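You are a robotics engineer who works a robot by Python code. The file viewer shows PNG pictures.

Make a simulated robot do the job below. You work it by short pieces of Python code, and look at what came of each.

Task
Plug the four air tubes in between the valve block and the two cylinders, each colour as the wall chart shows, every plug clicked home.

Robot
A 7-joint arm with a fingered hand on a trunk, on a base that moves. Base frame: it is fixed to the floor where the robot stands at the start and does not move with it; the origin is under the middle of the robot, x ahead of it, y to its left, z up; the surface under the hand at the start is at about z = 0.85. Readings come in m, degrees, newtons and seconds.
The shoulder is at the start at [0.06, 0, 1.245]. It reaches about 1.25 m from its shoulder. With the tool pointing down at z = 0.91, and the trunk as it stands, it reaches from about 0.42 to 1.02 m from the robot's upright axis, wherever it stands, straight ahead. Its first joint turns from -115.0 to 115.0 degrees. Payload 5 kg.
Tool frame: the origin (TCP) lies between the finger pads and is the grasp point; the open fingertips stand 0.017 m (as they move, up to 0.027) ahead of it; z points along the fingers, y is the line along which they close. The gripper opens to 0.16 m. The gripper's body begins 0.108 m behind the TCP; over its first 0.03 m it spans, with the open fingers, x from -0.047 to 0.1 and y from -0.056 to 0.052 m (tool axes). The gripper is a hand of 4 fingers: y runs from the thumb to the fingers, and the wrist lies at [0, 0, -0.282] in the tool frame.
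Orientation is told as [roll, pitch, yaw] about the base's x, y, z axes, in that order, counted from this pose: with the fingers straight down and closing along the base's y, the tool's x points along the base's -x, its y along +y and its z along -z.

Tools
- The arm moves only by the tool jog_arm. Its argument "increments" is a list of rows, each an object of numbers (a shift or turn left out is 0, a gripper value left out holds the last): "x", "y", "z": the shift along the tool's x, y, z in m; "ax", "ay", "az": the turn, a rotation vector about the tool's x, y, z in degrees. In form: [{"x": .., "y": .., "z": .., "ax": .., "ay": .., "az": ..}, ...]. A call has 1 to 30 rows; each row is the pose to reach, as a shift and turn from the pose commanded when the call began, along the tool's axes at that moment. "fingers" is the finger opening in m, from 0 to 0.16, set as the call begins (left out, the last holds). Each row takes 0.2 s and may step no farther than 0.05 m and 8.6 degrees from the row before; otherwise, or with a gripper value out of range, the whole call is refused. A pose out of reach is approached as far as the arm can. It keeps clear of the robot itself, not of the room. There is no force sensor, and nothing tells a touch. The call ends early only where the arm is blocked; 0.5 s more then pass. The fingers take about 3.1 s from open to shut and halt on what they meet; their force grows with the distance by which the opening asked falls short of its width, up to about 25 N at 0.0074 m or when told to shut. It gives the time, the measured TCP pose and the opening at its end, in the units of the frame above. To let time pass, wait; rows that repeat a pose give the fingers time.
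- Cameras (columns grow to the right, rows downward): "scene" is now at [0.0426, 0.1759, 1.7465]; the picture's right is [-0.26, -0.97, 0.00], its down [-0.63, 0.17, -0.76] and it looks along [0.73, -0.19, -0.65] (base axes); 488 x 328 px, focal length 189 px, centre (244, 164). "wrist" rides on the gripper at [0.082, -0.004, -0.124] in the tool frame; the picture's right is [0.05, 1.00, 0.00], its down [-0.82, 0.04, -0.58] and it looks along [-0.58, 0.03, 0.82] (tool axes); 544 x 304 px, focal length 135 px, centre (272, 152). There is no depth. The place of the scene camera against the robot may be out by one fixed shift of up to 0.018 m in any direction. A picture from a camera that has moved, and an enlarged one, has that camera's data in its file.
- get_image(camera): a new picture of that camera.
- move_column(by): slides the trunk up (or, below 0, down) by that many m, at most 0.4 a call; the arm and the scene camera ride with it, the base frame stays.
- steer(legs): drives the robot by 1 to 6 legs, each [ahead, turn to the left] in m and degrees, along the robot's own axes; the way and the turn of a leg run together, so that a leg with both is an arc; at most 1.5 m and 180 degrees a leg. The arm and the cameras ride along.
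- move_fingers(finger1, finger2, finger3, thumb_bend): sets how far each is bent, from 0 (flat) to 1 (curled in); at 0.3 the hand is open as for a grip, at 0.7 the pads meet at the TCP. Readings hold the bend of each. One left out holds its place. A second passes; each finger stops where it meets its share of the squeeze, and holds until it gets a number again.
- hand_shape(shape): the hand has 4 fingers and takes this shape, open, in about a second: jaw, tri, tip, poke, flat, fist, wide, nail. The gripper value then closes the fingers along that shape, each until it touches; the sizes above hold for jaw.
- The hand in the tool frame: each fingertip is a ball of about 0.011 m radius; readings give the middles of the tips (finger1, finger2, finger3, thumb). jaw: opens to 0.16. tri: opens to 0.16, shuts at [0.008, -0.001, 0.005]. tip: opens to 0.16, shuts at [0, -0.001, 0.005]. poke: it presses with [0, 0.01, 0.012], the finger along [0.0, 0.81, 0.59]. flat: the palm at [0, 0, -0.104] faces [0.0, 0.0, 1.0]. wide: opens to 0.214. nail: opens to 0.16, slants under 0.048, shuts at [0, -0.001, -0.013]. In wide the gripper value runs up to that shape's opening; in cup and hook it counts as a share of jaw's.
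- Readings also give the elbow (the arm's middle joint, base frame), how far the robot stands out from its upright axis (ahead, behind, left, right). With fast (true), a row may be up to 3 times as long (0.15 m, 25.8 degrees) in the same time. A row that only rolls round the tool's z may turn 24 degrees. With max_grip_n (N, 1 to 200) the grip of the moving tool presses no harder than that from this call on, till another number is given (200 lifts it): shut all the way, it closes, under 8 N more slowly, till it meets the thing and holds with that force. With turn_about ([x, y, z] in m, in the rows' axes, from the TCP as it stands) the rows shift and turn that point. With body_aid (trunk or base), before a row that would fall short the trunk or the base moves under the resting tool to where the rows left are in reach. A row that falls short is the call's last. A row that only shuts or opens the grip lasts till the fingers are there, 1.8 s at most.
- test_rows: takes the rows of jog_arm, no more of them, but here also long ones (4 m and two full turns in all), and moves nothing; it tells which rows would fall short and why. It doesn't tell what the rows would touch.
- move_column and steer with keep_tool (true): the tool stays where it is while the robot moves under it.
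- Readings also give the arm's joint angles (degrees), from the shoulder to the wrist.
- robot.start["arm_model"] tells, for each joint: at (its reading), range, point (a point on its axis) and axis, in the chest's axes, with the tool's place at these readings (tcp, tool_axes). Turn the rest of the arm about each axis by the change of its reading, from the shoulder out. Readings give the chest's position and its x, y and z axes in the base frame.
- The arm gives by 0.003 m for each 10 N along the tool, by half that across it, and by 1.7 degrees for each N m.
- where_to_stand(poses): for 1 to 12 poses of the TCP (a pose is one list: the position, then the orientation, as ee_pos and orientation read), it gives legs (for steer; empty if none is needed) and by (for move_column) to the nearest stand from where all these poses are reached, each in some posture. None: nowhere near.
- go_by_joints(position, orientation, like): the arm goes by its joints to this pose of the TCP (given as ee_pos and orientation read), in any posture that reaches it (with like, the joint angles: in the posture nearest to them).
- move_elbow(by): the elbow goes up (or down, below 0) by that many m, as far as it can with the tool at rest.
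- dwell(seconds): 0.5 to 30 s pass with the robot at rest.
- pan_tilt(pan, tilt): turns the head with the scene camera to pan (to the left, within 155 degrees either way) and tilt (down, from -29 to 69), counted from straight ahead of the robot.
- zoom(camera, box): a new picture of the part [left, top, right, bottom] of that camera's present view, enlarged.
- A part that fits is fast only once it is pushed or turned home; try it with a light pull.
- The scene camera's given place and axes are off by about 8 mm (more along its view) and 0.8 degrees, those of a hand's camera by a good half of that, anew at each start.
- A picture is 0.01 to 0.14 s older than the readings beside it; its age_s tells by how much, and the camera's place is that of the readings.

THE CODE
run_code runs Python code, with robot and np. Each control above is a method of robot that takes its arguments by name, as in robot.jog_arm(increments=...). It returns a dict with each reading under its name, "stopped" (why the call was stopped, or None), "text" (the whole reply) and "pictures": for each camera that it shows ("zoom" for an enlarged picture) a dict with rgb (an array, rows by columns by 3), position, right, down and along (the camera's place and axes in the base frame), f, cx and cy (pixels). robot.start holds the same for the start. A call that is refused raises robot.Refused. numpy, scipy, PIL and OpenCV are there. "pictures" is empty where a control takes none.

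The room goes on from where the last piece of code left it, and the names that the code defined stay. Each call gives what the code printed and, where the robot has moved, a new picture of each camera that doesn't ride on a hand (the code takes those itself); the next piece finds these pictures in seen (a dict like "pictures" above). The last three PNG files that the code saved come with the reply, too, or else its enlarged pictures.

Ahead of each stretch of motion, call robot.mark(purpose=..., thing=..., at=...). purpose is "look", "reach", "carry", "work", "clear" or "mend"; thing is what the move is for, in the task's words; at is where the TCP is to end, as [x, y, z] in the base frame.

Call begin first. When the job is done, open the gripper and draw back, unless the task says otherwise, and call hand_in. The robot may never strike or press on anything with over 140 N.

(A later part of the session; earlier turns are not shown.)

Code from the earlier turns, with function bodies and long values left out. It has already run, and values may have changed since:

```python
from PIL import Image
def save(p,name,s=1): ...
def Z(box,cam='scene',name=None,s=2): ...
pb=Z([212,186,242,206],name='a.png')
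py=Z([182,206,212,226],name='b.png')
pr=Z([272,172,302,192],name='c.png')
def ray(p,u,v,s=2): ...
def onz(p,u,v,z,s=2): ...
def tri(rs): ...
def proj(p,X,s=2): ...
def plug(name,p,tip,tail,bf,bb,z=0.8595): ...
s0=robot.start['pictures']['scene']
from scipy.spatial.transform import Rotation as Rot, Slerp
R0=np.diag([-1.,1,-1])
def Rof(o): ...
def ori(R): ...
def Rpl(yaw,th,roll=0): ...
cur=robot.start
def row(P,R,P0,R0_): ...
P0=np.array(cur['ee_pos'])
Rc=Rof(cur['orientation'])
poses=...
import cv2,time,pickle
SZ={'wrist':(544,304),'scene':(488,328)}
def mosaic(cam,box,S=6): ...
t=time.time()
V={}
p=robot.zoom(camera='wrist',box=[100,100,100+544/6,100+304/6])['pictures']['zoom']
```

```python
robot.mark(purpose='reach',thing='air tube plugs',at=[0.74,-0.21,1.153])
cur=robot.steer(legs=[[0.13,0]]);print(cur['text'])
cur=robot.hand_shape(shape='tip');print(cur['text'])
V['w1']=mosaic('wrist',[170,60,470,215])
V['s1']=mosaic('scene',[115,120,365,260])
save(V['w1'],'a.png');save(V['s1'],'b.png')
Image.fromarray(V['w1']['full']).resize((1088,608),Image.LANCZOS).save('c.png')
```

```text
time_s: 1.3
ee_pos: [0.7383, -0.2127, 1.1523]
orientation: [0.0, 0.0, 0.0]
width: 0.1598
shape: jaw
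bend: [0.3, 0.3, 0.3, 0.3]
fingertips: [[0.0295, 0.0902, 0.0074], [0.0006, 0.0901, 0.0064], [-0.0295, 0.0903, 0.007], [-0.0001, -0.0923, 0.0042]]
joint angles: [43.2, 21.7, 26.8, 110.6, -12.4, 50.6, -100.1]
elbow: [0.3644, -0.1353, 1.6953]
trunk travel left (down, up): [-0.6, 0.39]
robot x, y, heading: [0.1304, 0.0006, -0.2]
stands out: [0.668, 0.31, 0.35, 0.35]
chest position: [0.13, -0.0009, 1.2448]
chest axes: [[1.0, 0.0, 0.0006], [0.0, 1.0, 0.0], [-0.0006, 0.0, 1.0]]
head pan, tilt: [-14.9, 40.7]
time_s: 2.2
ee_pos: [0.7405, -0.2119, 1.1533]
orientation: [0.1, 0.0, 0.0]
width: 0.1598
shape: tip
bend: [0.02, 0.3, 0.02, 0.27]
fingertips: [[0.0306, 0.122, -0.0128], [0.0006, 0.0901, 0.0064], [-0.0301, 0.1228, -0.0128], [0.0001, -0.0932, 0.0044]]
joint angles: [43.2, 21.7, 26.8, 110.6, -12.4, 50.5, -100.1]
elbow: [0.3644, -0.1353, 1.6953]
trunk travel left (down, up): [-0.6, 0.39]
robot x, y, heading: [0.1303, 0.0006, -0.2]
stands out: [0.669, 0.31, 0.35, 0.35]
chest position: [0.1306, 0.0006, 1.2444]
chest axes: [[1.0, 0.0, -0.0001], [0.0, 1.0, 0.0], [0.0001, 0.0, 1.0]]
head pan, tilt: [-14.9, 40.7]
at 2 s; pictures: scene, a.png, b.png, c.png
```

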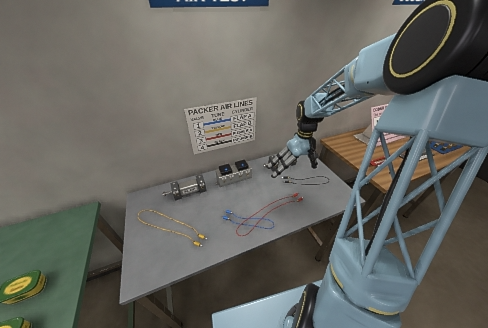

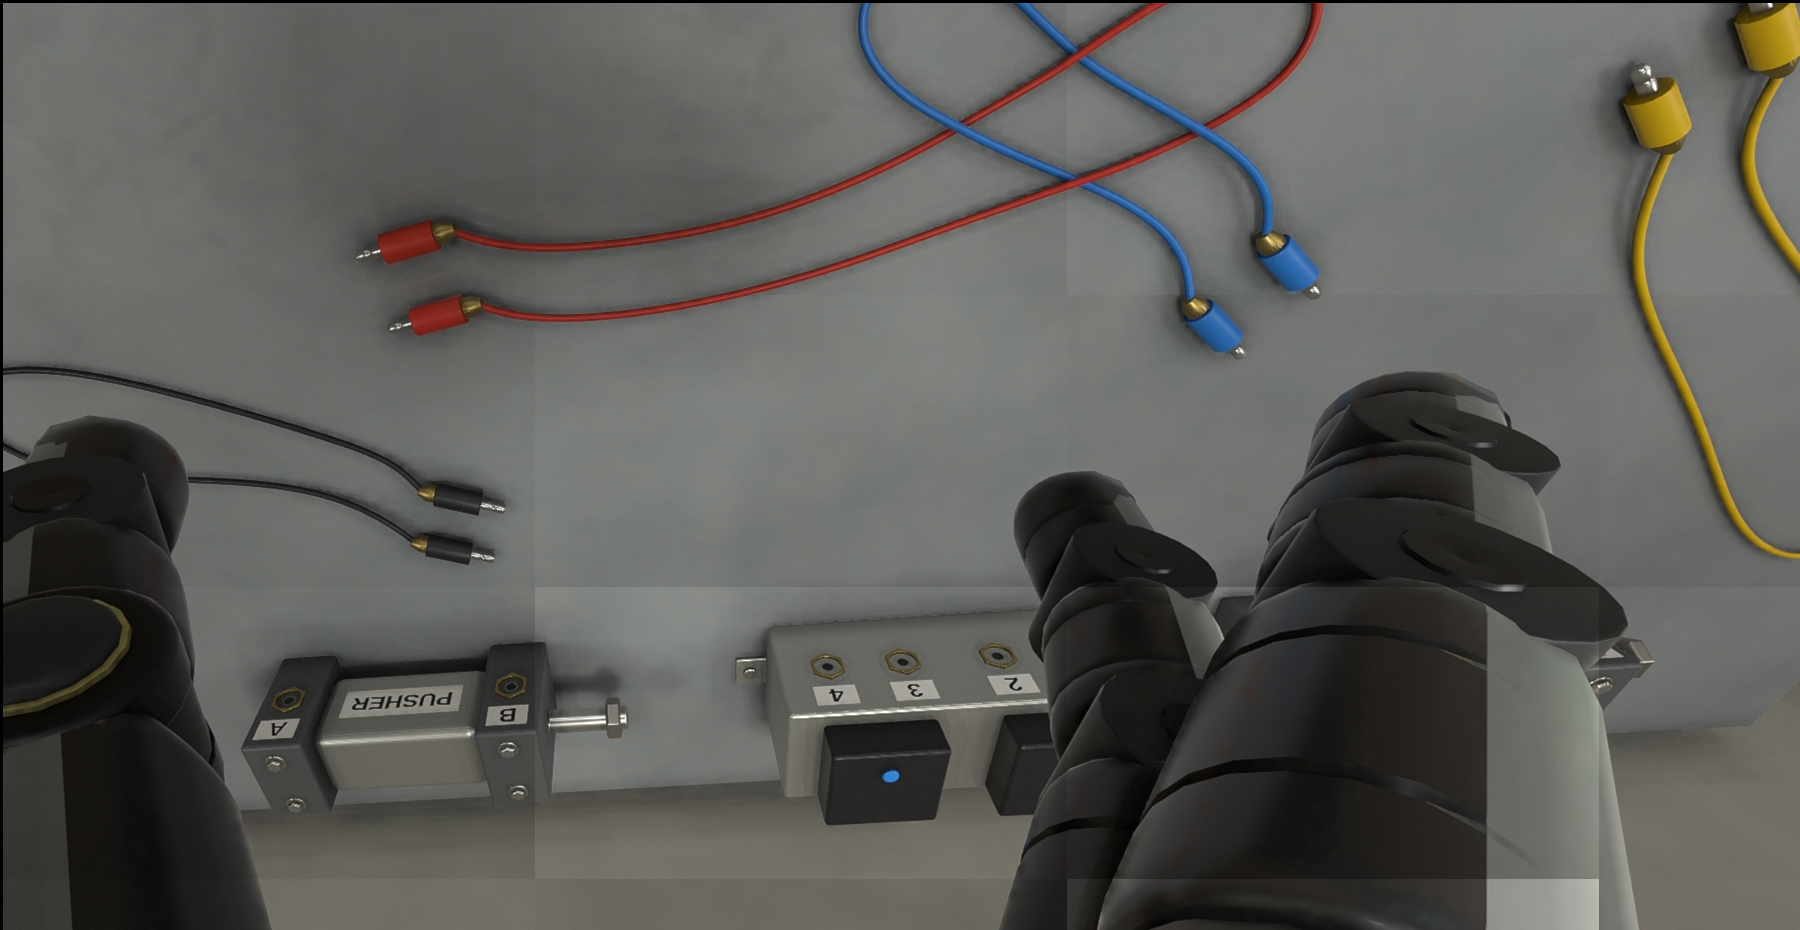

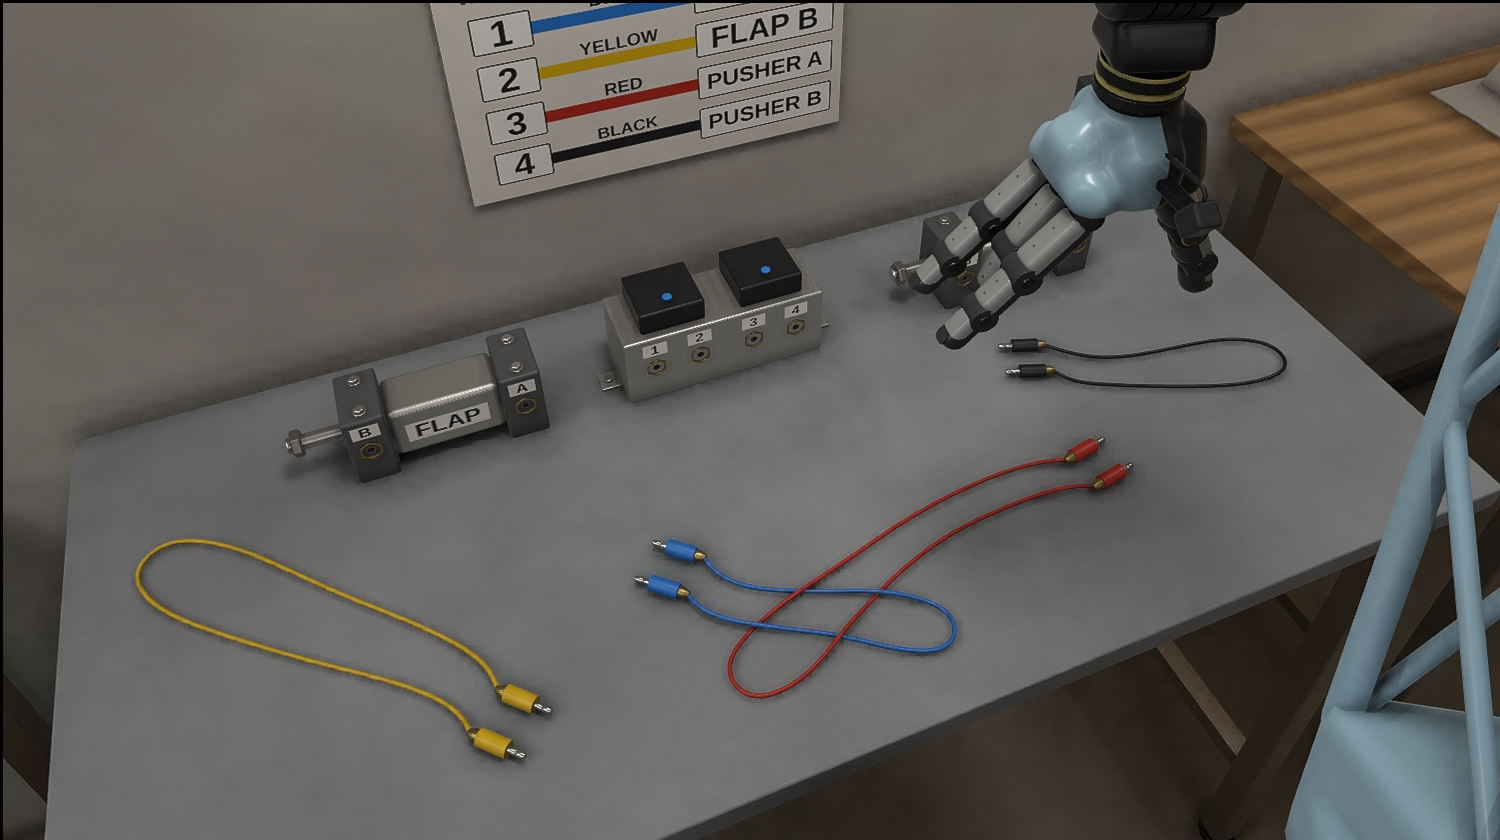

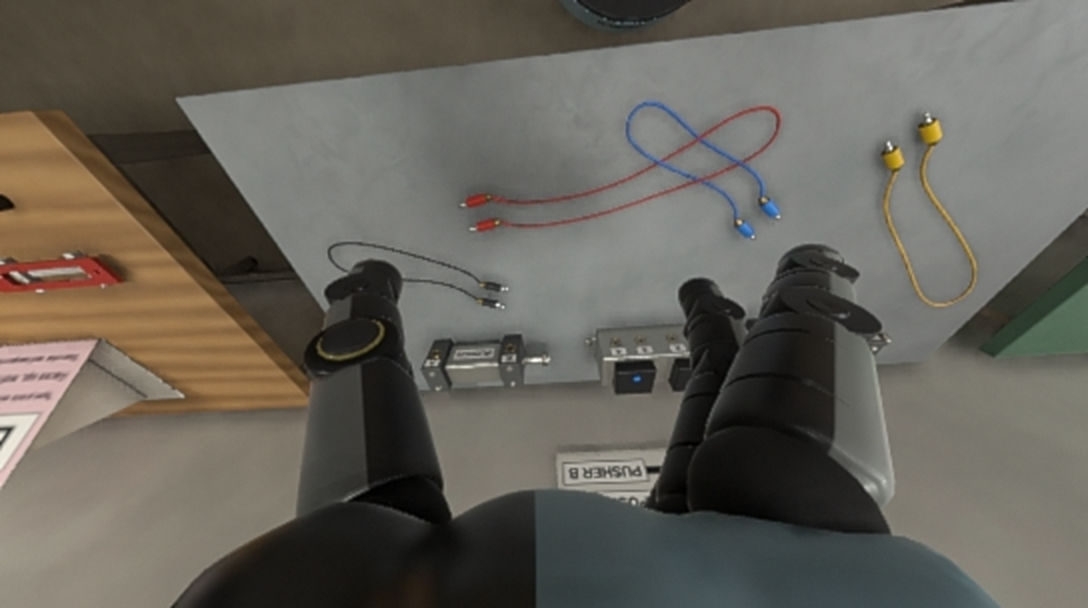

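```python
from scipy.interpolate import CubicSpline, PchipInterpolator
cmdP=np.array([0.7395,-0.2120,1.1532]);cmdR=Rof([0.05,0,0])
LOG=[]
def path(way,vmax=0.042,wmax=7.0,nmin=2,ease=True):
    Ps=[cmdP]+[np.array(p,float) for p,_ in way];Rs=[cmdR]+[r for _,r in way]
    L=[0]
    for i in range(1,len(Ps)):
        a=Rot.from_matrix(Rs[i-1].T@Rs[i]).magnitude()*180/np.pi
        L.append(L[-1]+max(np.linalg.norm(Ps[i]-Ps[i-1])/vmax,a/wmax,1e-3))
    L=np.array(L)
    sp=PchipInterpolator(L,np.array(Ps)); sl=Slerp(L,Rot.from_matrix(np.array(Rs)))
    n=max(nmin,int(np.ceil(L[-1])))
    while True:
        wgt=np.ones(n)
        if ease and n>=4: wgt[0]=.5;wgt[-1]=.35;wgt[-2]=.7
        s=np.cumsum(wgt)/wgt.sum()*L[-1];s[-1]=L[-1]
        pts=[(sp(t),sl(t).as_matrix()) for t in s]
        pp=[(cmdP,cmdR)]+pts
        ok=all(np.linalg.norm(a[0]-b[0])<=min(0.049,vmax*1.17) and Rot.from_matrix(a[1].T@b[1]).magnitude()*180/np.pi<=min(8.4,wmax*1.2) for a,b in zip(pp,pp[1:]))
        if ok: return pts
        n+=1
def test(way,**k):
    pts=path(way,**k)
    r=robot.test_rows(increments=[row(P,R,cmdP,cmdR) for P,R in pts[:30]])
    print(len(pts),'rows',r['text']);return r
def run(pts,**kw):
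    global cmdP,cmdR,cur
    while pts:
        ch,pts=pts[:30],pts[30:]
        cur=robot.jog_arm(increments=[row(P,R,cmdP,cmdR) for P,R in ch],**kw)
        cmdP,cmdR=np.array(ch[-1][0]),ch[-1][1]
        LOG.append((cmdP.copy(),cmdR.copy(),{k:v for k,v in cur.items() if k!='pictures'}))
        if cur['stopped']: print('STOPPED',cur['text']);break
    e=np.array(cur['ee_pos'])-cmdP; a=Rot.from_matrix(Rof(cur['orientation'])@cmdR.T).as_rotvec(degrees=True)
    print('t',cur['time_s'],'pos',cur['ee_pos'],'ori',cur['orientation'],'err mm',np.round(e*1000,1),'deg',np.round(a,2),'w',cur['width'],'\n  tips',cur['fingertips'][1],cur['fingertips'][3],'q',cur['joint angles'])
    return cur
def go(way,vmax=0.042,wmax=7.0,nmin=2,ease=True,**kw): return run(path(way,vmax,wmax,nmin,ease),**kw)
def snap(name,cam,box):
    q=mosaic(cam,box);q['cmdP']=cmdP.copy();q['cmdR']=cmdR.copy();V[name]=q;return q
print(onz(V['w1'],1215,328,.859,1),onz(V['w1'],1291,265,.859,1))
TH=20
way=[([0.775,0.09,0.95],Rpl(57,TH))]
test(way)
robot.mark(purpose='reach',thing='blue tube plug',at=[0.775,0.09,0.95])
r=go(way,fingers=0.027);print(r['text'])
```

```text
[0.7914 0.1104 0.859 ] [0.7575 0.133  0.859 ]
9 rows every row is in reach
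fingertips at the last pose, as now bent (base frame): [[0.654, 0.129, 0.951], [0.701, 0.14, 0.942], [0.685, 0.176, 0.972], [0.854, 0.04, 0.945]]
t 4.5 pos [0.7741, 0.0895, 0.949] ori [0.2, -20.0, 56.7] err mm [-0.9 -0.5 -1. ] deg [ 0.1   0.16 -0.23] w 0.0452 
  tips [-0.0009, 0.0269, 0.0056] [-0.0007, -0.0417, 0.0047] q [29.0, 41.6, 36.1, 123.2, -28.9, 12.0, -121.6]
time_s: 4.5
ee_pos: [0.7741, 0.0895, 0.949]
orientation: [0.2, -20.0, 56.7]
width: 0.0452
shape: tip
bend: [0.02, 0.62, 0.02, 0.56]
fingertips: [[0.0306, 0.122, -0.0128], [-0.0009, 0.0269, 0.0056], [-0.0301, 0.1228, -0.0128], [-0.0007, -0.0417, 0.0047]]
joint angles: [29.0, 41.6, 36.1, 123.2, -28.9, 12.0, -121.6]
elbow: [0.5161, -0.1521, 1.5957]
joints allow a turn about the tool's z of: [360.0, -90.0]
trunk travel left (down, up): [-0.6, 0.39]
robot x, y, heading: [0.1302, 0.0006, -0.2]
stands out: [0.717, 0.31, 0.35, 0.35]
chest position: [0.1304, 0.0007, 1.2445]
chest axes: [[1.0, 0.0, 0.0001], [0.0, 1.0, 0.0], [-0.0001, 0.0, 1.0]]
head pan, tilt: [-14.9, 40.7]
at 4 s; pictures: scene
```

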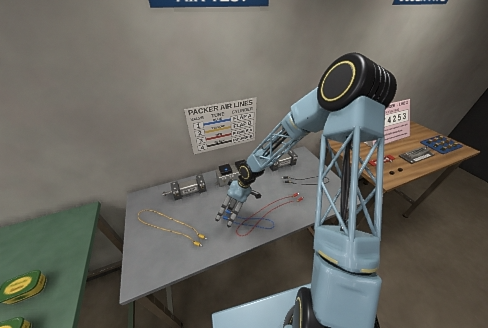

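```python
q=snap('w2','wrist',[130,80,400,230])
save(q,'a.png');Image.fromarray(q['full']).resize((1088,608),Image.LANCZOS).save('c.png')
s=snap('s2','scene',[205,165,280,235]);save(s,'b.png',2)
print(q['position'],q['along'])
```

```text
[ 0.714  -0.0132  1.0374] [ 0.422   0.7053 -0.5696]
at 5 s; pictures: a.png, c.png, b.png
```

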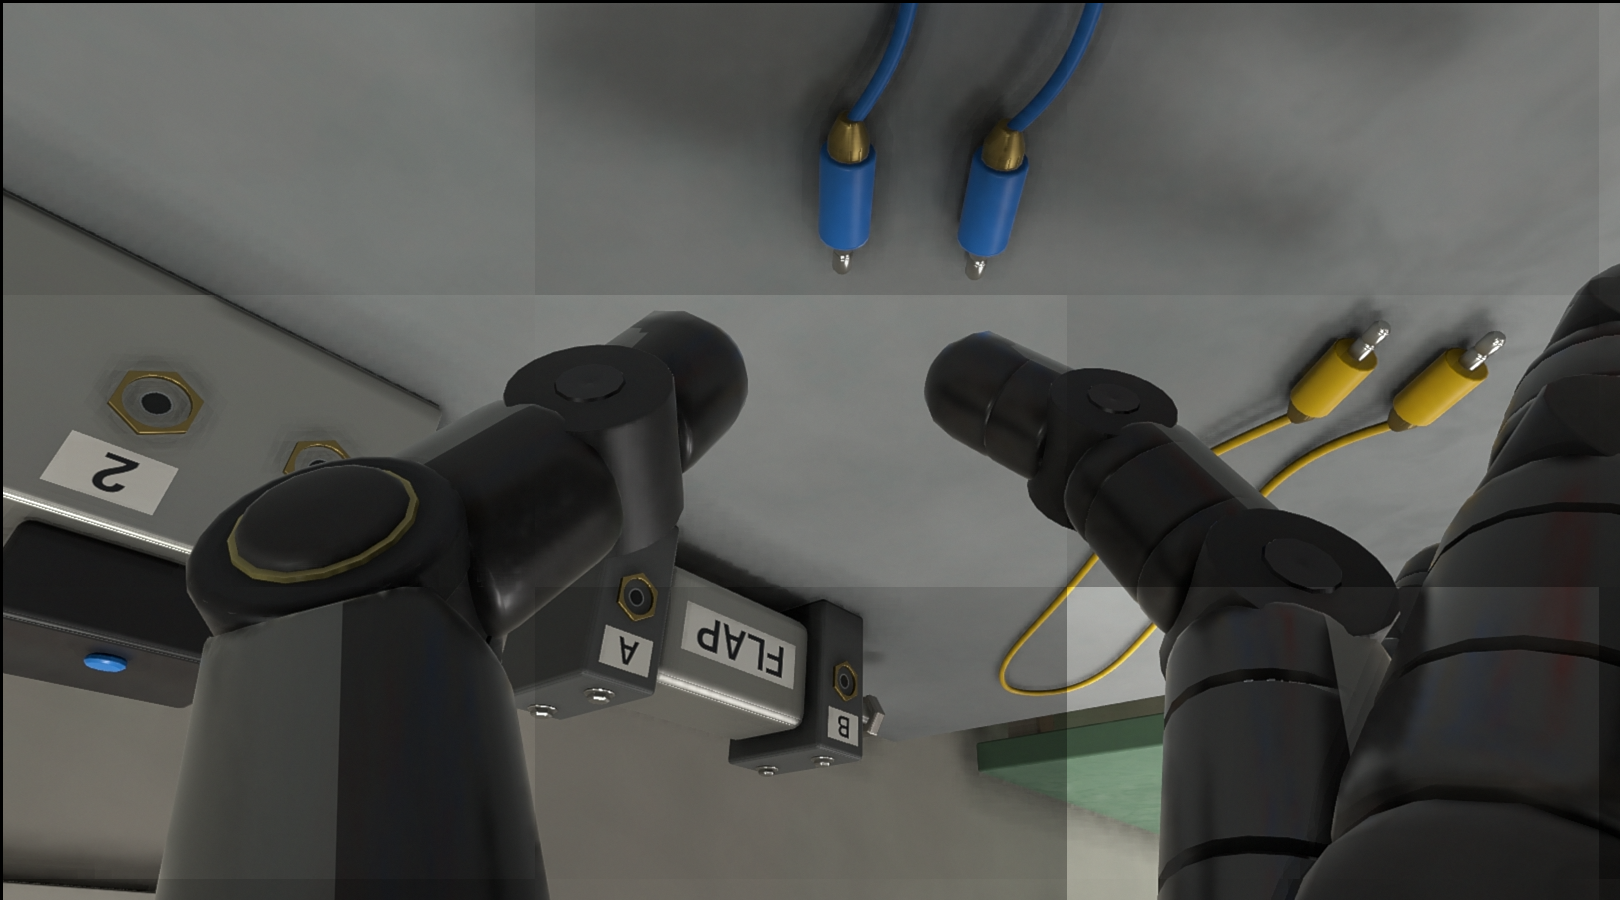

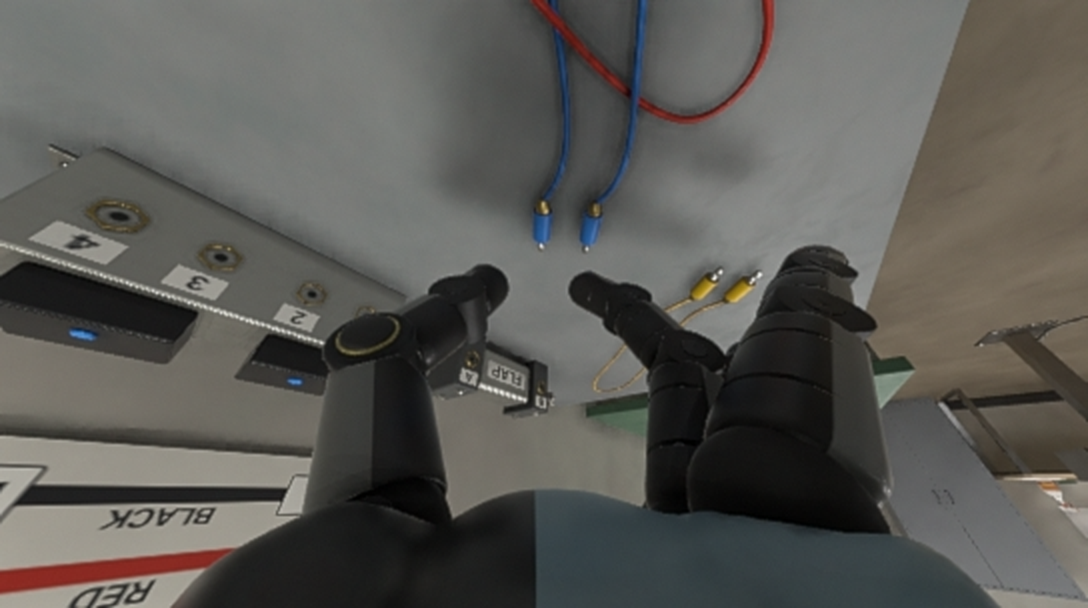

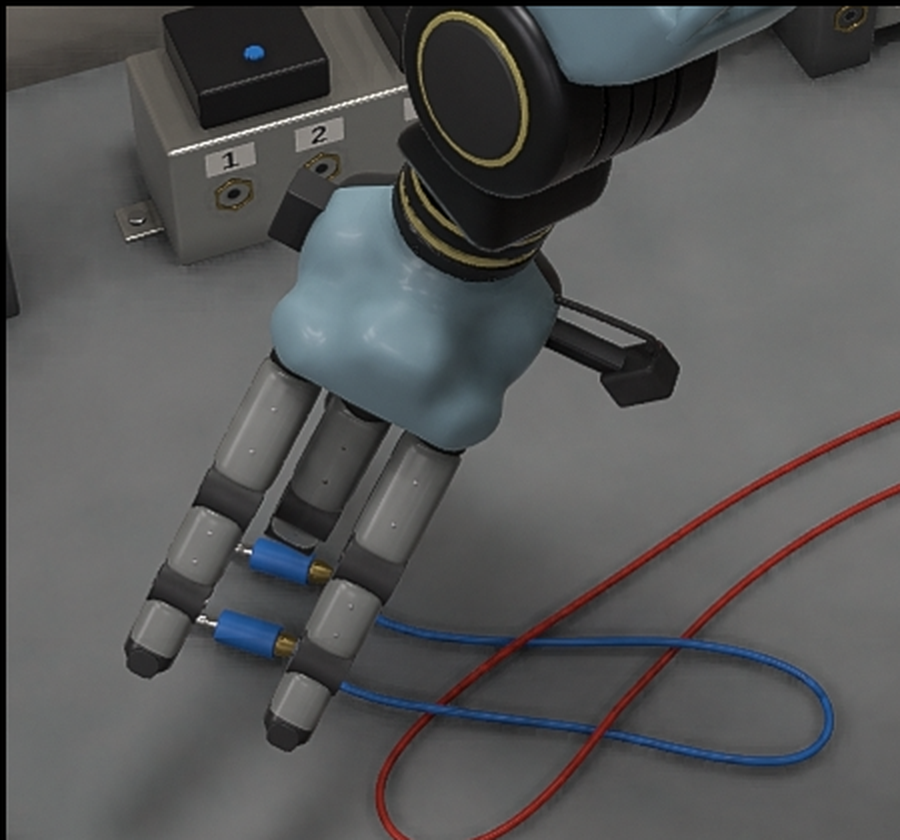

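```python
def toolray(q,u,v):
    o,d=ray(q,u,v,1);R=Rof(q['ori']);return R.T@(o-q['ee']),R.T@d
def onx(q,u,v,x):
    o,d=toolray(q,u,v);return o+d*(x-o[0])/d[0]
q=V['w2']
R=Rof(q['ori']);print('cam in tool',R.T@(q['position']-q['ee']),[R.T@q[k] for k in('right','down','along')])
for n,u,v,x in [('f tip',981,388,0),('f dip',1113,398,.013),('f pip',1303,565,.014),('t tip',688,370,0),('t dip',590,383,.014),('t pip',322,517,.017)]:
    print(n,onx(q,u,v,x))
q=V['w1']
for n,u,v,x in [('f tip',1072,524,0),('f dip',1147,553,.013),('t dip',50,493,.014)]:
    print(n,onx(q,u,v,x))
def crop(q,c,r,name,s=4):
    x,y=int(c[0]),int(c[1]);im=Image.fromarray(q['rgb']).crop((x-r[0],y-r[1],x+r[0],y+r[1]));im=im.resize((im.width*s,im.height*s),Image.BICUBIC);im.save(name);print(name,'origin',x-r[0],y-r[1],'scale',s)
crop(V['w2'],(920,190),(160,110),'a.png')
crop(V['w2'],(850,410),(380,130),'b.png',2)
```

```text
cam in tool [ 0.0814 -0.0057 -0.1237] [array([ 0.0516,  0.9986, -0.0023]), array([-0.8153,  0.0407, -0.5777]), array([-0.5768,  0.0317,  0.8162])]
f tip [0.     0.0236 0.0079]
f dip [ 0.013   0.0402 -0.0144]
f pip [ 0.014   0.0532 -0.0526]
t tip [ 0.     -0.0328  0.0099]
t dip [ 0.014  -0.0423 -0.0181]
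t pip [ 0.017  -0.063  -0.0537]
f tip [0.     0.0906 0.011 ]
f dip [ 0.013   0.0842 -0.0176]
t dip [ 0.014  -0.0876 -0.0158]
a.png origin 760 80 scale 4
b.png origin 470 280 scale 2
at 5 s; pictures: a.png, b.png
```

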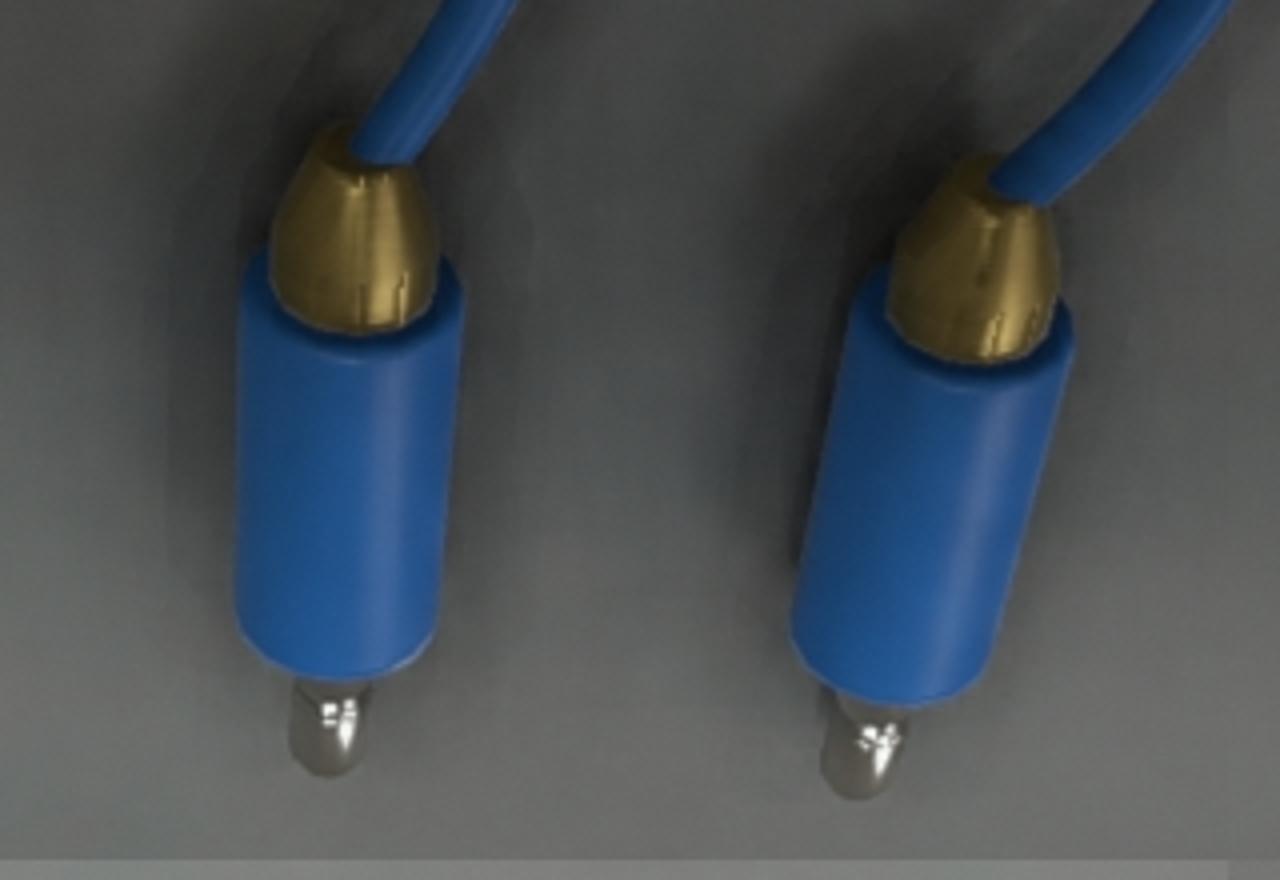

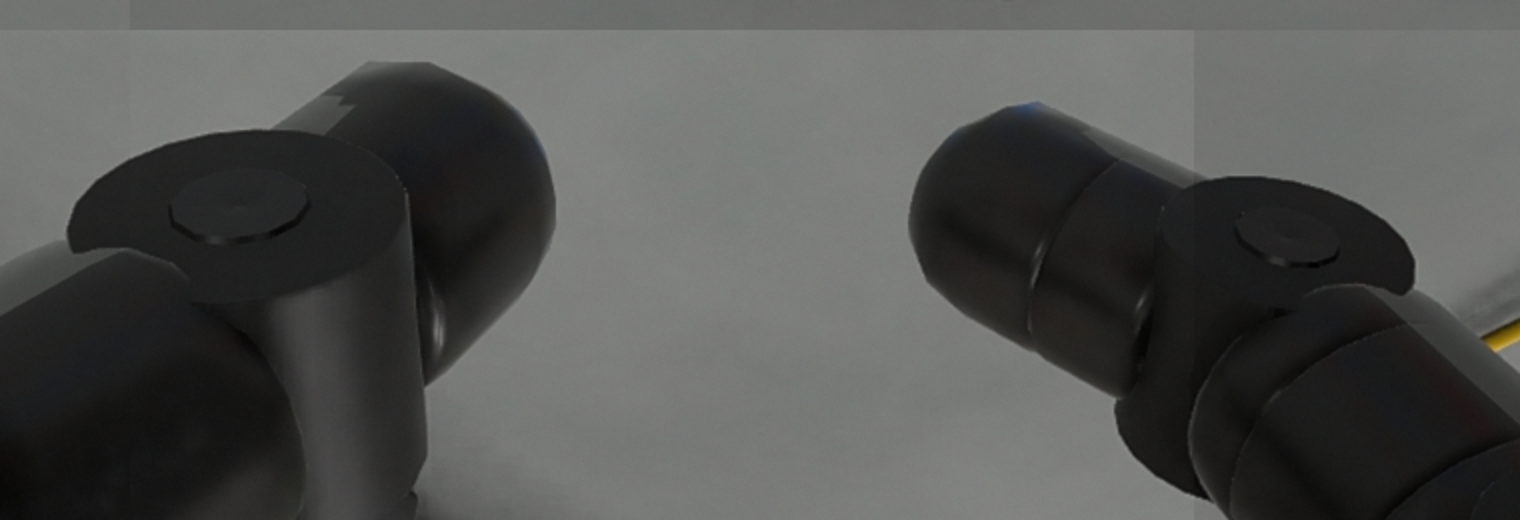

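```python
g=robot.get_image(camera='wrist');print(g['text'])
from scipy import ndimage as ndi
def dark(q,u,v,r):
    x0,y0=int(round(u-r)),int(round(v-r));n=int(2*r+1)
    a=q['rgb'][y0:y0+n,x0:x0+n].astype(float).mean(2)
    a=ndi.zoom(a,4,order=3,grid_mode=True,mode='nearest');c=a.shape[0]//2;k=max(2,int(r*4*0.35))
    sm=ndi.gaussian_filter(a,2);sub=sm[c-k:c+k,c-k:c+k];iy,ix=np.unravel_index(sub.argmin(),sub.shape);iy+=c-k;ix+=c-k
    lo=sm[iy,ix];hi=np.percentile(a,65)
    lab,_=ndi.label(sm<lo+0.45*(hi-lo));m=ndi.binary_fill_holes(lab==lab[iy,ix]);cy,cx=ndi.center_of_mass(m)
    return (x0+(cx+.5)/4,y0+(cy+.5)/4,np.sqrt(m.sum()/np.pi)/4)
def bluedot(q,u,v,r):
    x0,y0=int(round(u-r)),int(round(v-r));n=int(2*r+1)
    a=q['rgb'][y0:y0+n,x0:x0+n].astype(float);b=a[...,2]-a[...,0];m=np.clip((b-.2*b.max())/(.4*b.max()),0,1);cy,cx=ndi.center_of_mass(m)
    return (x0+cx+.5,y0+cy+.5,np.sqrt(m.sum()/np.pi))
OBS={}
def add(view,name,u,v,r=None):
    if r is not None:
        u2,v2,rr=(bluedot if name.startswith('dot') else dark)(V[view],u,v,r)
        print(view,name,'%.1f %.1f r %.1f  d %.1f %.1f'%(u2,v2,rr,u2-u,v2-v));u,v=u2,v2
    OBS[(view,name)]=(u,v,0.5 if r else 1.5)
for n,u,v in [('PA',139,610),('PB',334,600),('V4',610,585),('V3',677,582),('V2',758,577),('dot2',662,690)]: add('w0',n,u,v,9 if n[0]!='d' else 14)
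for n,u,v in [('PA',289,700),('PB',511,687),('V4',828,667),('V3',903,662),('V2',997,656),('dot2',890,776)]: add('w1',n,u,v,10 if n[0]!='d' else 14)
for n,u,v in [('FB',253,247),('FA',395,209),('V1',516,177),('V2',557,166),('V3',607,153),('V4',646,142),('PB',805,100),('dot1',526,110),('dot2',617,87)]: add('s0',n,u,v,5 if n[0]!='d' else 9)
for n,u,v in [('FB',371,450),('FA',526,405),('V1',657,367),('V2',700,354),('V3',754,339),('V4',796,327),('dot1',667,296),('dot2',765,269)]: add('s1',n,u,v,5 if n[0]!='d' else 9)
for n,u,v,r in [('V2',156,403,26),('FA',636,597,12),('FB',844,681,8),('dot1',105,662,28)]: add('w2',n,u,v,r)
q=snap('w2b','wrist',[10,80,140,190]);save(q,'a.png')
```

```text
taken
w0 PA 139.4 611.4 r 3.3  d 0.4 1.4
w0 PB 334.2 600.6 r 3.4  d 0.2 0.6
w0 V4 610.7 585.5 r 4.0  d 0.7 0.5
w0 V3 676.1 581.9 r 4.0  d -0.9 -0.1
w0 V2 758.6 577.3 r 4.0  d 0.6 0.3
w0 dot2 662.5 689.6 r 6.3  d 0.5 -0.4
w1 PA 289.1 700.7 r 3.6  d 0.1 0.7
w1 PB 511.2 686.8 r 3.4  d 0.2 -0.2
w1 V4 827.7 666.9 r 4.2  d -0.3 -0.1
w1 V3 902.9 662.2 r 4.1  d -0.1 0.2
w1 V2 997.7 656.3 r 4.2  d 0.7 0.3
w1 dot2 891.1 776.3 r 7.4  d 1.1 0.3
s0 FB 252.8 247.3 r 2.2  d -0.2 0.3
s0 FA 395.1 209.3 r 2.0  d 0.1 0.3
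s0 V1 516.7 177.1 r 2.4  d 0.7 0.1
s0 V2 557.6 166.2 r 2.4  d 0.6 0.2
s0 V3 607.3 152.9 r 2.3  d 0.3 -0.1
s0 V4 646.3 142.6 r 2.3  d 0.3 0.6
s0 PB 805.0 100.1 r 1.8  d 0.0 0.1
s0 dot1 525.8 110.6 r 4.1  d -0.2 0.6
s0 dot2 617.7 87.7 r 4.0  d 0.7 0.7
s1 FB 371.2 450.0 r 2.3  d 0.2 -0.0
s1 FA 525.7 405.0 r 2.2  d -0.3 -0.0
s1 V1 656.7 367.2 r 2.5  d -0.3 0.2
s1 V2 700.7 354.4 r 2.5  d 0.7 0.4
s1 V3 754.0 339.0 r 2.4  d 0.0 -0.0
s1 V4 795.7 326.9 r 2.4  d -0.3 -0.1
s1 dot1 667.0 296.7 r 4.5  d -0.0 0.7
s1 dot2 765.7 269.8 r 4.4  d 0.7 0.8
w2 V2 156.4 403.5 r 12.2  d 0.4 0.5
w2 FA 636.4 597.3 r 6.0  d 0.4 0.3
w2 FB 844.3 681.3 r 4.0  d 0.3 0.3
w2 dot1 105.4 663.7 r 12.8  d 0.4 1.7
at 5 s; pictures: a.png
```

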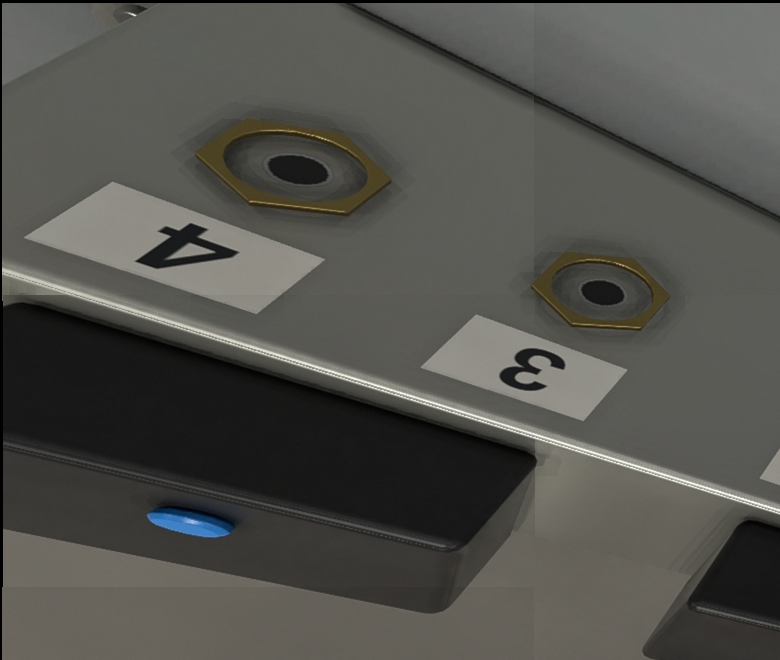

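```python
from scipy.optimize import least_squares
def addb(view,base,name,u,v,r):
    u2,v2,rr=(bluedot if name.startswith('dot') else dark)(V[view],u,v,r)
    OBS[(base,name)]=(u2-V[view]['cx']+V[base]['cx'],v2-V[view]['cy']+V[base]['cy'],0.7);print(name,u2,v2,rr)
addb('w2b','w2','V4',298,169,45);addb('w2b','w2','V3',602,292,32);addb('w2b','w2','dot2',191,521,55)
def addz(view,name,p,u,v,sg=1.2):   # observation from a 2x-saved zoom taken at the same pose
    q=V[view];OBS[(view,name)]=(q['cx']+(u/2-p['cx'])*q['f']/p['f'],q['cy']+(v/2-p['cy'])*q['f']/p['f'],sg)
# pin-ball centres and tail ends
add('w2','bFt',842,265);add('w2','bNt',974.7,271.2);add('w2','bFe',848.7,116.5);add('w2','bNe',1006,124.5)
addz('s0','bFt',pb,286,232);addz('s0','bNt',pb,196,392);addz('s0','bFe',pb,525,293);addz('s0','bNe',pb,442,457)
add('w1','bFt',1238,352);add('w1','bNt',1314,291)
add('w2','yFt',1380,331);add('w2','yNt',1494,341);addz('s0','yFt',py,707,330);addz('s0','yNt',py,577,525)
add('w1','yFt',1641,73);add('w0','yFt',1271,141);add('w0','yNt',1356,85)
addz('s0','rFt',pr,569,212);addz('s0','rNt',pr,704,328);add('w1','rFt',396,327);add('w1','rNt',363,255);add('w0','rFt',235,320);add('w0','rNt',210,268)
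def camR(q): return np.array([q['right'],q['down'],q['along']]).T
def orth(R):
    u,_,vt=np.linalg.svd(R);return u@vt
CAL={'wrist':np.zeros(6),'scene':np.zeros(6)};DV={};PT={}
def campose(q,cal,dv=np.zeros(6)):
    R=orth(camR(q));P=np.array(q['position'])+R@cal[:3];R=R@Rot.from_rotvec(cal[3:]).as_matrix()
    Rd=Rot.from_rotvec(dv[3:]).as_matrix();c=q['ee'] if q['cam']=='wrist' else np.array(q['position'])
    return c+Rd@(P-c)+dv[:3],Rd@R
def pj(q,P,R,X):
    v=(np.atleast_2d(X)-P)@R;return np.c_[q['cx']+q['f']*v[:,0]/v[:,2],q['cy']+q['f']*v[:,1]/v[:,2]]
def BA(verbose=True):
    views=sorted({k[0] for k in OBS});names=sorted({k[1] for k in OBS if sum(1 for j in OBS if j[1]==k[1])>1})
    x0=[CAL['wrist'],CAL['scene']]+[DV.get(v,np.zeros(6)) for v in views]
    for n in names: x0.append(PT[n] if n in PT else tri([ray(V[v],*OBS[(v,m)][:2],1) for v,m in OBS if m==n])[0])
    x0=np.concatenate(x0);nv=len(views);keys=[k for k in OBS if k[1] in names]
    def f(x):
        cal={'wrist':x[:6],'scene':x[6:12]};dv=x[12:12+6*nv].reshape(-1,6);X=x[12+6*nv:].reshape(-1,3)
        ps={v:campose(V[v],cal[V[v]['cam']],dv[i]) for i,v in enumerate(views)}
        r=[(pj(V[v],*ps[v],X[names.index(n)])[0]-OBS[(v,n)][:2])/OBS[(v,n)][2] for v,n in keys]
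        r+= [x[:3]/.004,x[3:6]/np.radians(.45),x[6:9]/.012,x[9:12]/np.radians(.8),(dv[:,:3]/.0006).ravel(),(dv[:,3:]/np.radians(.13)).ravel()]
        zs=[X[i,2] for i,n in enumerate(names) if n[0] in 'byrk'];r.append((np.array(zs)-np.mean(zs))/.0005)
        zs=[X[i,2] for i,n in enumerate(names) if n[0] in 'V'];r.append((np.array(zs)-np.mean(zs))/.0001)
        zs=[X[i,2] for i,n in enumerate(names) if n[0] in 'FP'];r.append((np.array(zs)-np.mean(zs))/.0001)
        return np.concatenate(r)
    s=least_squares(f,x0,x_scale=0.001,loss='soft_l1',f_scale=2);x=s.x
    sd=np.sqrt(np.diag(np.linalg.inv(s.jac.T@s.jac)))
    CAL['wrist']=x[:6];CAL['scene']=x[6:12]
    for i,v in enumerate(views): DV[v]=x[12+6*i:18+6*i]
    for i,n in enumerate(names): PT[n]=x[12+6*nv+3*i:15+6*nv+3*i]
    k=np.r_[[1000]*3,[57.3]*3]
    print('cost',s.cost,'wrist',np.round(x[:6]*k,2),'sd',np.round(sd[:6]*k,2));print('scene',np.round(x[6:12]*k,2))
    if verbose:
        for v in views: print(v,np.round(DV[v]*k,2))
        for i,n in enumerate(names): print(n,PT[n],np.round(sd[12+6*nv+3*i:15+6*nv+3*i]*1000,1))
    r=f(x)[:2*len(keys)].reshape(-1,2)
    print('big',[(k_,np.round(e,1)) for k_,e in zip(keys,r) if np.abs(e).max()>2.2])
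BA()
```

```text
V4 298.09197556658967 169.98555257853596 20.116444446746307
V3 602.7619774919614 292.9970659163987 15.731685749082876
dot2 189.73172587513056 523.6206916922263 21.70260159501227
cost 8.44871937994403 wrist [-0.11  0.41 -0.65 -0.12  0.09 -0.17] sd [1.97 2.84 2.9  0.17 0.22 0.24]
scene [-3.64  2.82  8.43 -0.32 -0.48 -0.36]
s0 [ 0.05 -0.02 -0.04  0.   -0.01  0.01]
s1 [-0.04  0.02  0.02  0.    0.02  0.01]
w0 [-0.27  0.19 -0.05  0.02 -0.    0.14]
w1 [ 0.26 -0.18  0.02  0.    0.06 -0.04]
w2 [ 0.   -0.01  0.06  0.05 -0.04 -0.07]
FA [0.9718 0.2314 0.8945] [2.6 2.9 4.1]
FB [0.9508 0.3793 0.8945] [3.  3.2 4.1]
PA [ 1.0627 -0.41    0.8945] [3.1 3.9 4.1]
PB [ 1.0418 -0.2618  0.8945] [2.7 3.4 4.1]
V1 [0.9907 0.0963 0.8947] [2.5 2.9 4. ]
V2 [0.9974 0.049  0.8947] [2.5 3.  4. ]
V3 [ 1.0058 -0.0102  0.8947] [2.5 3.  4. ]
V4 [ 1.0125 -0.0576  0.8947] [2.5 3.  4. ]
bFe [0.7781 0.0901 0.8582] [1.9 2.2 4. ]
bFt [0.8051 0.1318 0.8583] [2.  2.4 4. ]
bNe [0.7448 0.1118 0.8582] [1.8 2.2 4. ]
bNt [0.7712 0.1541 0.8583] [1.9 2.3 4. ]
dot1 [1.0189 0.0763 0.9634] [2.6 3.  4. ]
dot2 [ 1.0342 -0.0302  0.9634] [2.6 3.1 4. ]
rFt [ 0.8152 -0.3231  0.8583] [2.7 2.7 4. ]
rNt [ 0.7786 -0.3355  0.8583] [2.7 2.6 4. ]
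yFt [0.6671 0.2449 0.8582] [1.8 2.2 3.9]
yNt [0.6348 0.2688 0.8583] [1.8 2.2 3.9]
big []
at 5 s; pictures: none, as the robot has not moved
```

```python
def ballsil(P,C,r,n=72):
    v=C-P;D=np.linalg.norm(v);v=v/D;a=np.cross(v,[0,0,1.]);a/=np.linalg.norm(a);b=np.cross(v,a);t=np.linspace(0,2*np.pi,n,endpoint=False)
    return C-v*r*r/D+r*np.sqrt(1-r*r/D/D)*(np.outer(np.cos(t),a)+np.outer(np.sin(t),b))
def overlay(q,pts,c,r,name,s=4,gam=1.0):
    x,y=int(c[0]),int(c[1]);im=Image.fromarray((255*(q['rgb']/255.)**gam).astype(np.uint8)).crop((x-r[0],y-r[1],x+r[0],y+r[1]));im=np.array(im.resize((im.width*s,im.height*s),Image.BICUBIC))
    for k,pp_ in enumerate(pts):
        for u,v in pp_: cv2.circle(im,(int(round(((u-x+r[0])*s-.5)*8)),int(round(((v-y+r[1])*s-.5)*8))),10,[(0,255,0),(255,0,255),(0,255,255),(255,128,0)][k%4],-1,cv2.LINE_AA,3)
    Image.fromarray(im).save(name);print(name,'origin',x-r[0],y-r[1],'scale',s)
print([ (k,np.round(Rof(V[k]['ori']).T@(V[k]['position']-V[k]['ee']),4)) for k in ('w0','w1','w2')])
q=V['w1'];P,R=campose(q,CAL['wrist']);Rt=Rof(q['ori'])
pts=[pj(q,P,R,ballsil(P,q['ee']+Rt@q['tips'][i],r)) for i,r in ((0,.011),(1,.011),(3,.0125))]
overlay(q,pts,(1270,480),(300,130),'a.png',2,.6);overlay(q,pts,(130,480),(130,110),'b.png',3,.6)
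r=robot.test_rows(increments=[dict(x=0)]);print(r['text'],r.keys())
```

```text
[('w0', array([ 0.0801, -0.005 , -0.1225])), ('w1', array([ 0.0829, -0.0047, -0.1222])), ('w2', array([ 0.0814, -0.0057, -0.1237]))]
a.png origin 970 350 scale 2
b.png origin 0 370 scale 3
every row is in reach
fingertips at the last pose, as now bent (base frame): [[0.654, 0.129, 0.951], [0.756, 0.104, 0.943], [0.685, 0.176, 0.972], [0.803, 0.073, 0.945]] dict_keys(['stopped', 'text', 'every row is in reach', 'fingertips at the last pose, as now bent (base frame)', 'pictures'])
at 5 s; pictures: scene, a.png, b.png
```

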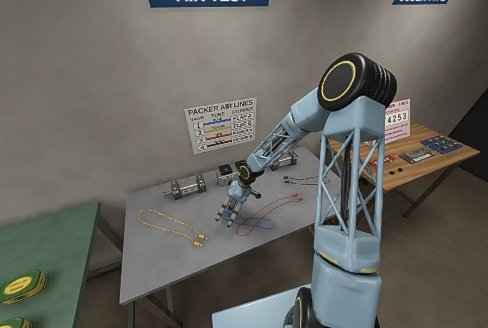

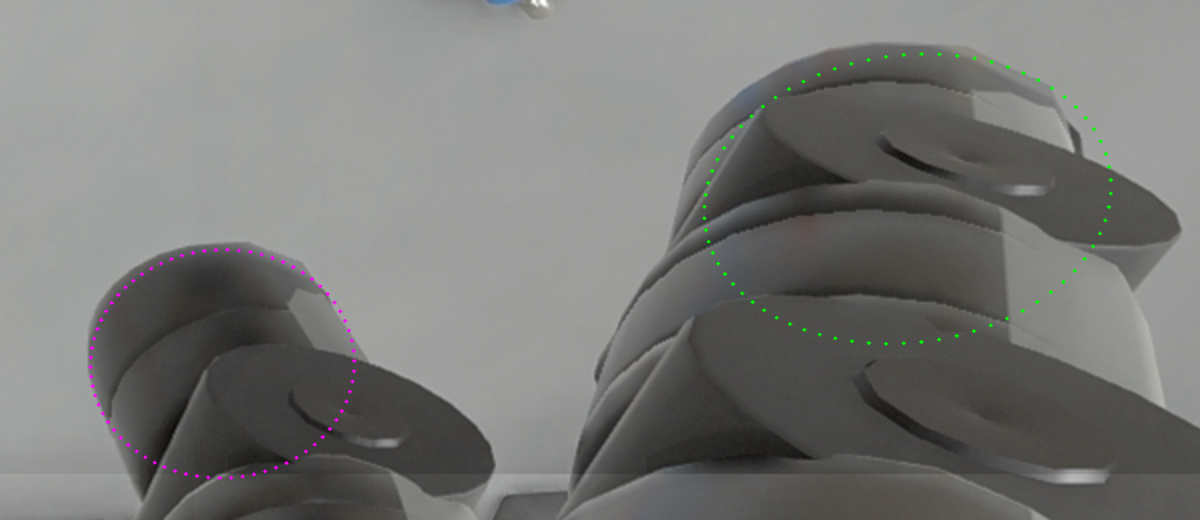

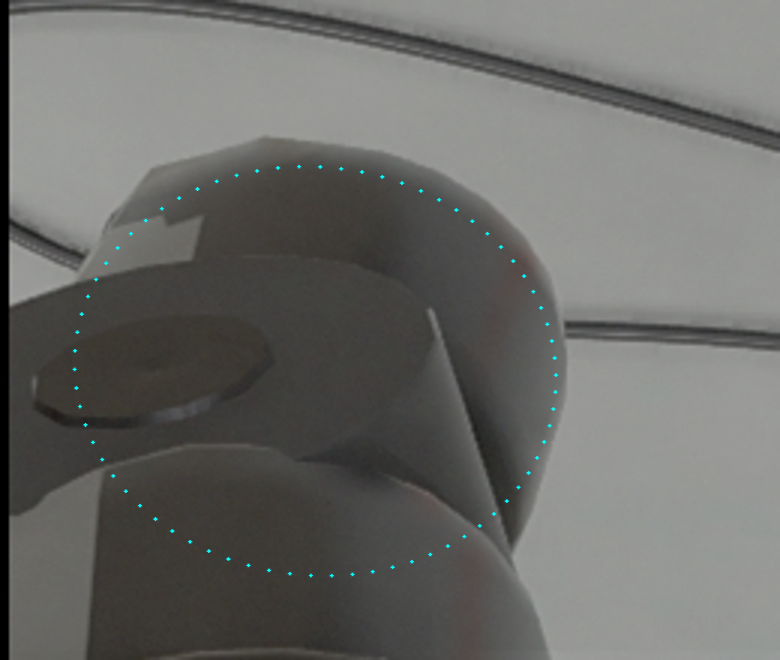

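```python
DIM=dict(r=.00875,Lb=.029,rc=.0066,Lp=.0112,rp=.0033)
def axes(yaw,pit):
    d=np.array([np.cos(yaw)*np.cos(pit),np.sin(yaw)*np.cos(pit),np.sin(pit)]);l=np.array([-np.sin(yaw),np.cos(yaw),0]);return d,l,np.cross(d,l)
def plugpts(x,D,C):
    F=x[:3];d,l,u=axes(x[3],x[4]);c=C-F;cl,cu=c@l,c@u;rho=np.hypot(cl,cu);a0=np.arctan2(cu,cl)
    e=lambda a:np.outer(np.cos(a),l)+np.outer(np.sin(a),u)
    out=[];da=np.arccos(D['r']/rho)
    for sg in(1,-1):
        s=np.linspace(-.07,-.93,22)*D['Lb'];out.append(F+np.outer(s,d)+D['r']*e(np.full(len(s),a0+sg*da)))
    a=a0+np.linspace(-.8,.8,22)*da;out.append(F+D['r']*e(a))
    a=a0+np.linspace(-1.35,1.35,22);out.append(F-D['Lb']*d+D['rc']*e(a))
    B=F+D['Lp']*d;v=B-C;v/=np.linalg.norm(v);p1=d-(d@v)*v;p1/=np.linalg.norm(p1);p2=np.cross(v,p1);t=np.linspace(-1.4,1.4,16)
    out.append(B+D['rp']*(np.outer(np.cos(t),p1)+np.outer(np.sin(t),p2)))
    return out
def fitplug(q,pose,x0,D=None,free=(0,1,3),freeD=(),rng=(10,6,3,2.5),mask=None,prior=None,wts=(1,1,1,1,1)):
    P,R=pose;D=dict(D or DIM);x=np.array(x0,float)
    img=q.get('lin')
    if img is None: img=q['lin']=ndi.gaussian_filter((q['rgb']/255.)**.7*255,(0.7,0.7,0))
    def unpack(z):
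        xx=x.copy();xx[list(free)]=z[:len(free)];DD=dict(D);DD.update(zip(freeD,z[len(free):]));return xx,DD
    for rg in rng:
        cs=[pj(q,P,R,c) for c in plugpts(x,D,P)];N=[]
        for c in cs:
            t=np.gradient(c,axis=0);t/=np.linalg.norm(t,axis=1)[:,None];N.append(np.c_[t[:,1],-t[:,0]])
        W=np.concatenate([np.full(len(c),w_) for c,w_ in zip(cs,wts)]).astype(float)
        U=np.vstack(cs);N=np.vstack(N);ts=np.arange(-rg-.5,rg+.51,.25)
        S=U[:,None]+ts[None,:,None]*N[:,None]
        pr_=np.stack([ndi.map_coordinates(img[...,k],[S[...,1]-.5,S[...,0]-.5],order=1,mode='nearest') for k in range(3)],-1)
        dd=pr_[:,4:]-pr_[:,:-4];g=np.linalg.norm(dd,axis=2);tm=ts[2:-2]
        j=(g*np.exp(-.5*(tm/rg/1.2)**2)).argmax(1);gm=g[np.arange(len(g)),j];E=U+tm[j][:,None]*N
        W*=np.clip((gm-2.5)/5,0,1)
        if mask is not None: W*=mask(U)
        def f(z):
            xx,DD=unpack(z);r=((np.vstack([pj(q,P,R,c) for c in plugpts(xx,DD,P)])-E)*N).sum(1)*W
            return np.r_[r,prior(xx)] if prior else r
        z0=np.r_[x[list(free)],[D[k] for k in freeD]]
        s=least_squares(f,z0,x_scale=np.array([.001 if i<3 else .03 for i in free]+[.001]*len(freeD)),loss='cauchy',f_scale=max(.6,rg/5));x,D=unpack(s.x)
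    r=f(s.x)[:len(W)];ok=(W>.5)&(np.abs(r)<1.2)
    return x,D,dict(n=int(ok.sum()),tot=int((W>0).sum()),rms=float(np.sqrt(np.mean(r[ok]**2))),curves=[pj(q,P,R,c) for c in plugpts(x,D,P)])
q=V['w2'];pose=campose(q,CAL['wrist'],DV['w2']);cv=[];PL={}
for n in('bF','bN'):
    d=PT[n+'t']-PT[n+'e'];yaw=np.arctan2(d[1],d[0]);d/=np.linalg.norm(d)
    x,D,info=fitplug(q,pose,np.r_[PT[n+'t']-.0112*d,yaw,0],freeD=('r','Lb','rc','Lp','rp'),rng=(5,3,2.5,2))
    print(n,x[:3],np.degrees(x[3:]),{k:round(v*1000,2) for k,v in D.items()},info['n'],info['tot'],info['rms']);cv.append(np.vstack(info['curves']));PL[n]=x
overlay(q,cv,(920,190),(160,110),'a.png')
print(q['cmdR'].T@(q['position']-q['cmdP']),[q['cmdR'].T@q[k] for k in('right','down','along')])
```

```text
bF [0.7983 0.1218 0.8583] [57.0169  0.    ] {'r': np.float64(7.38), 'Lb': np.float64(27.66), 'rc': np.float64(5.36), 'Lp': np.float64(12.05), 'rp': np.float64(3.25)} 101 104 0.2995535219878962
bN [0.7645 0.1428 0.8583] [57.6354  0.    ] {'r': np.float64(8.01), 'Lb': np.float64(27.91), 'rc': np.float64(6.55), 'Lp': np.float64(13.71), 'rp': np.float64(2.64)} 90 104 0.43764699457845435
a.png origin 760 80 scale 4
[ 0.0827 -0.005  -0.1231] [array([ 0.0466,  0.9988, -0.004 ]), array([-0.8155,  0.0357, -0.5777]), array([-0.577 ,  0.0302,  0.8162])]
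at 5 s; pictures: a.png
```

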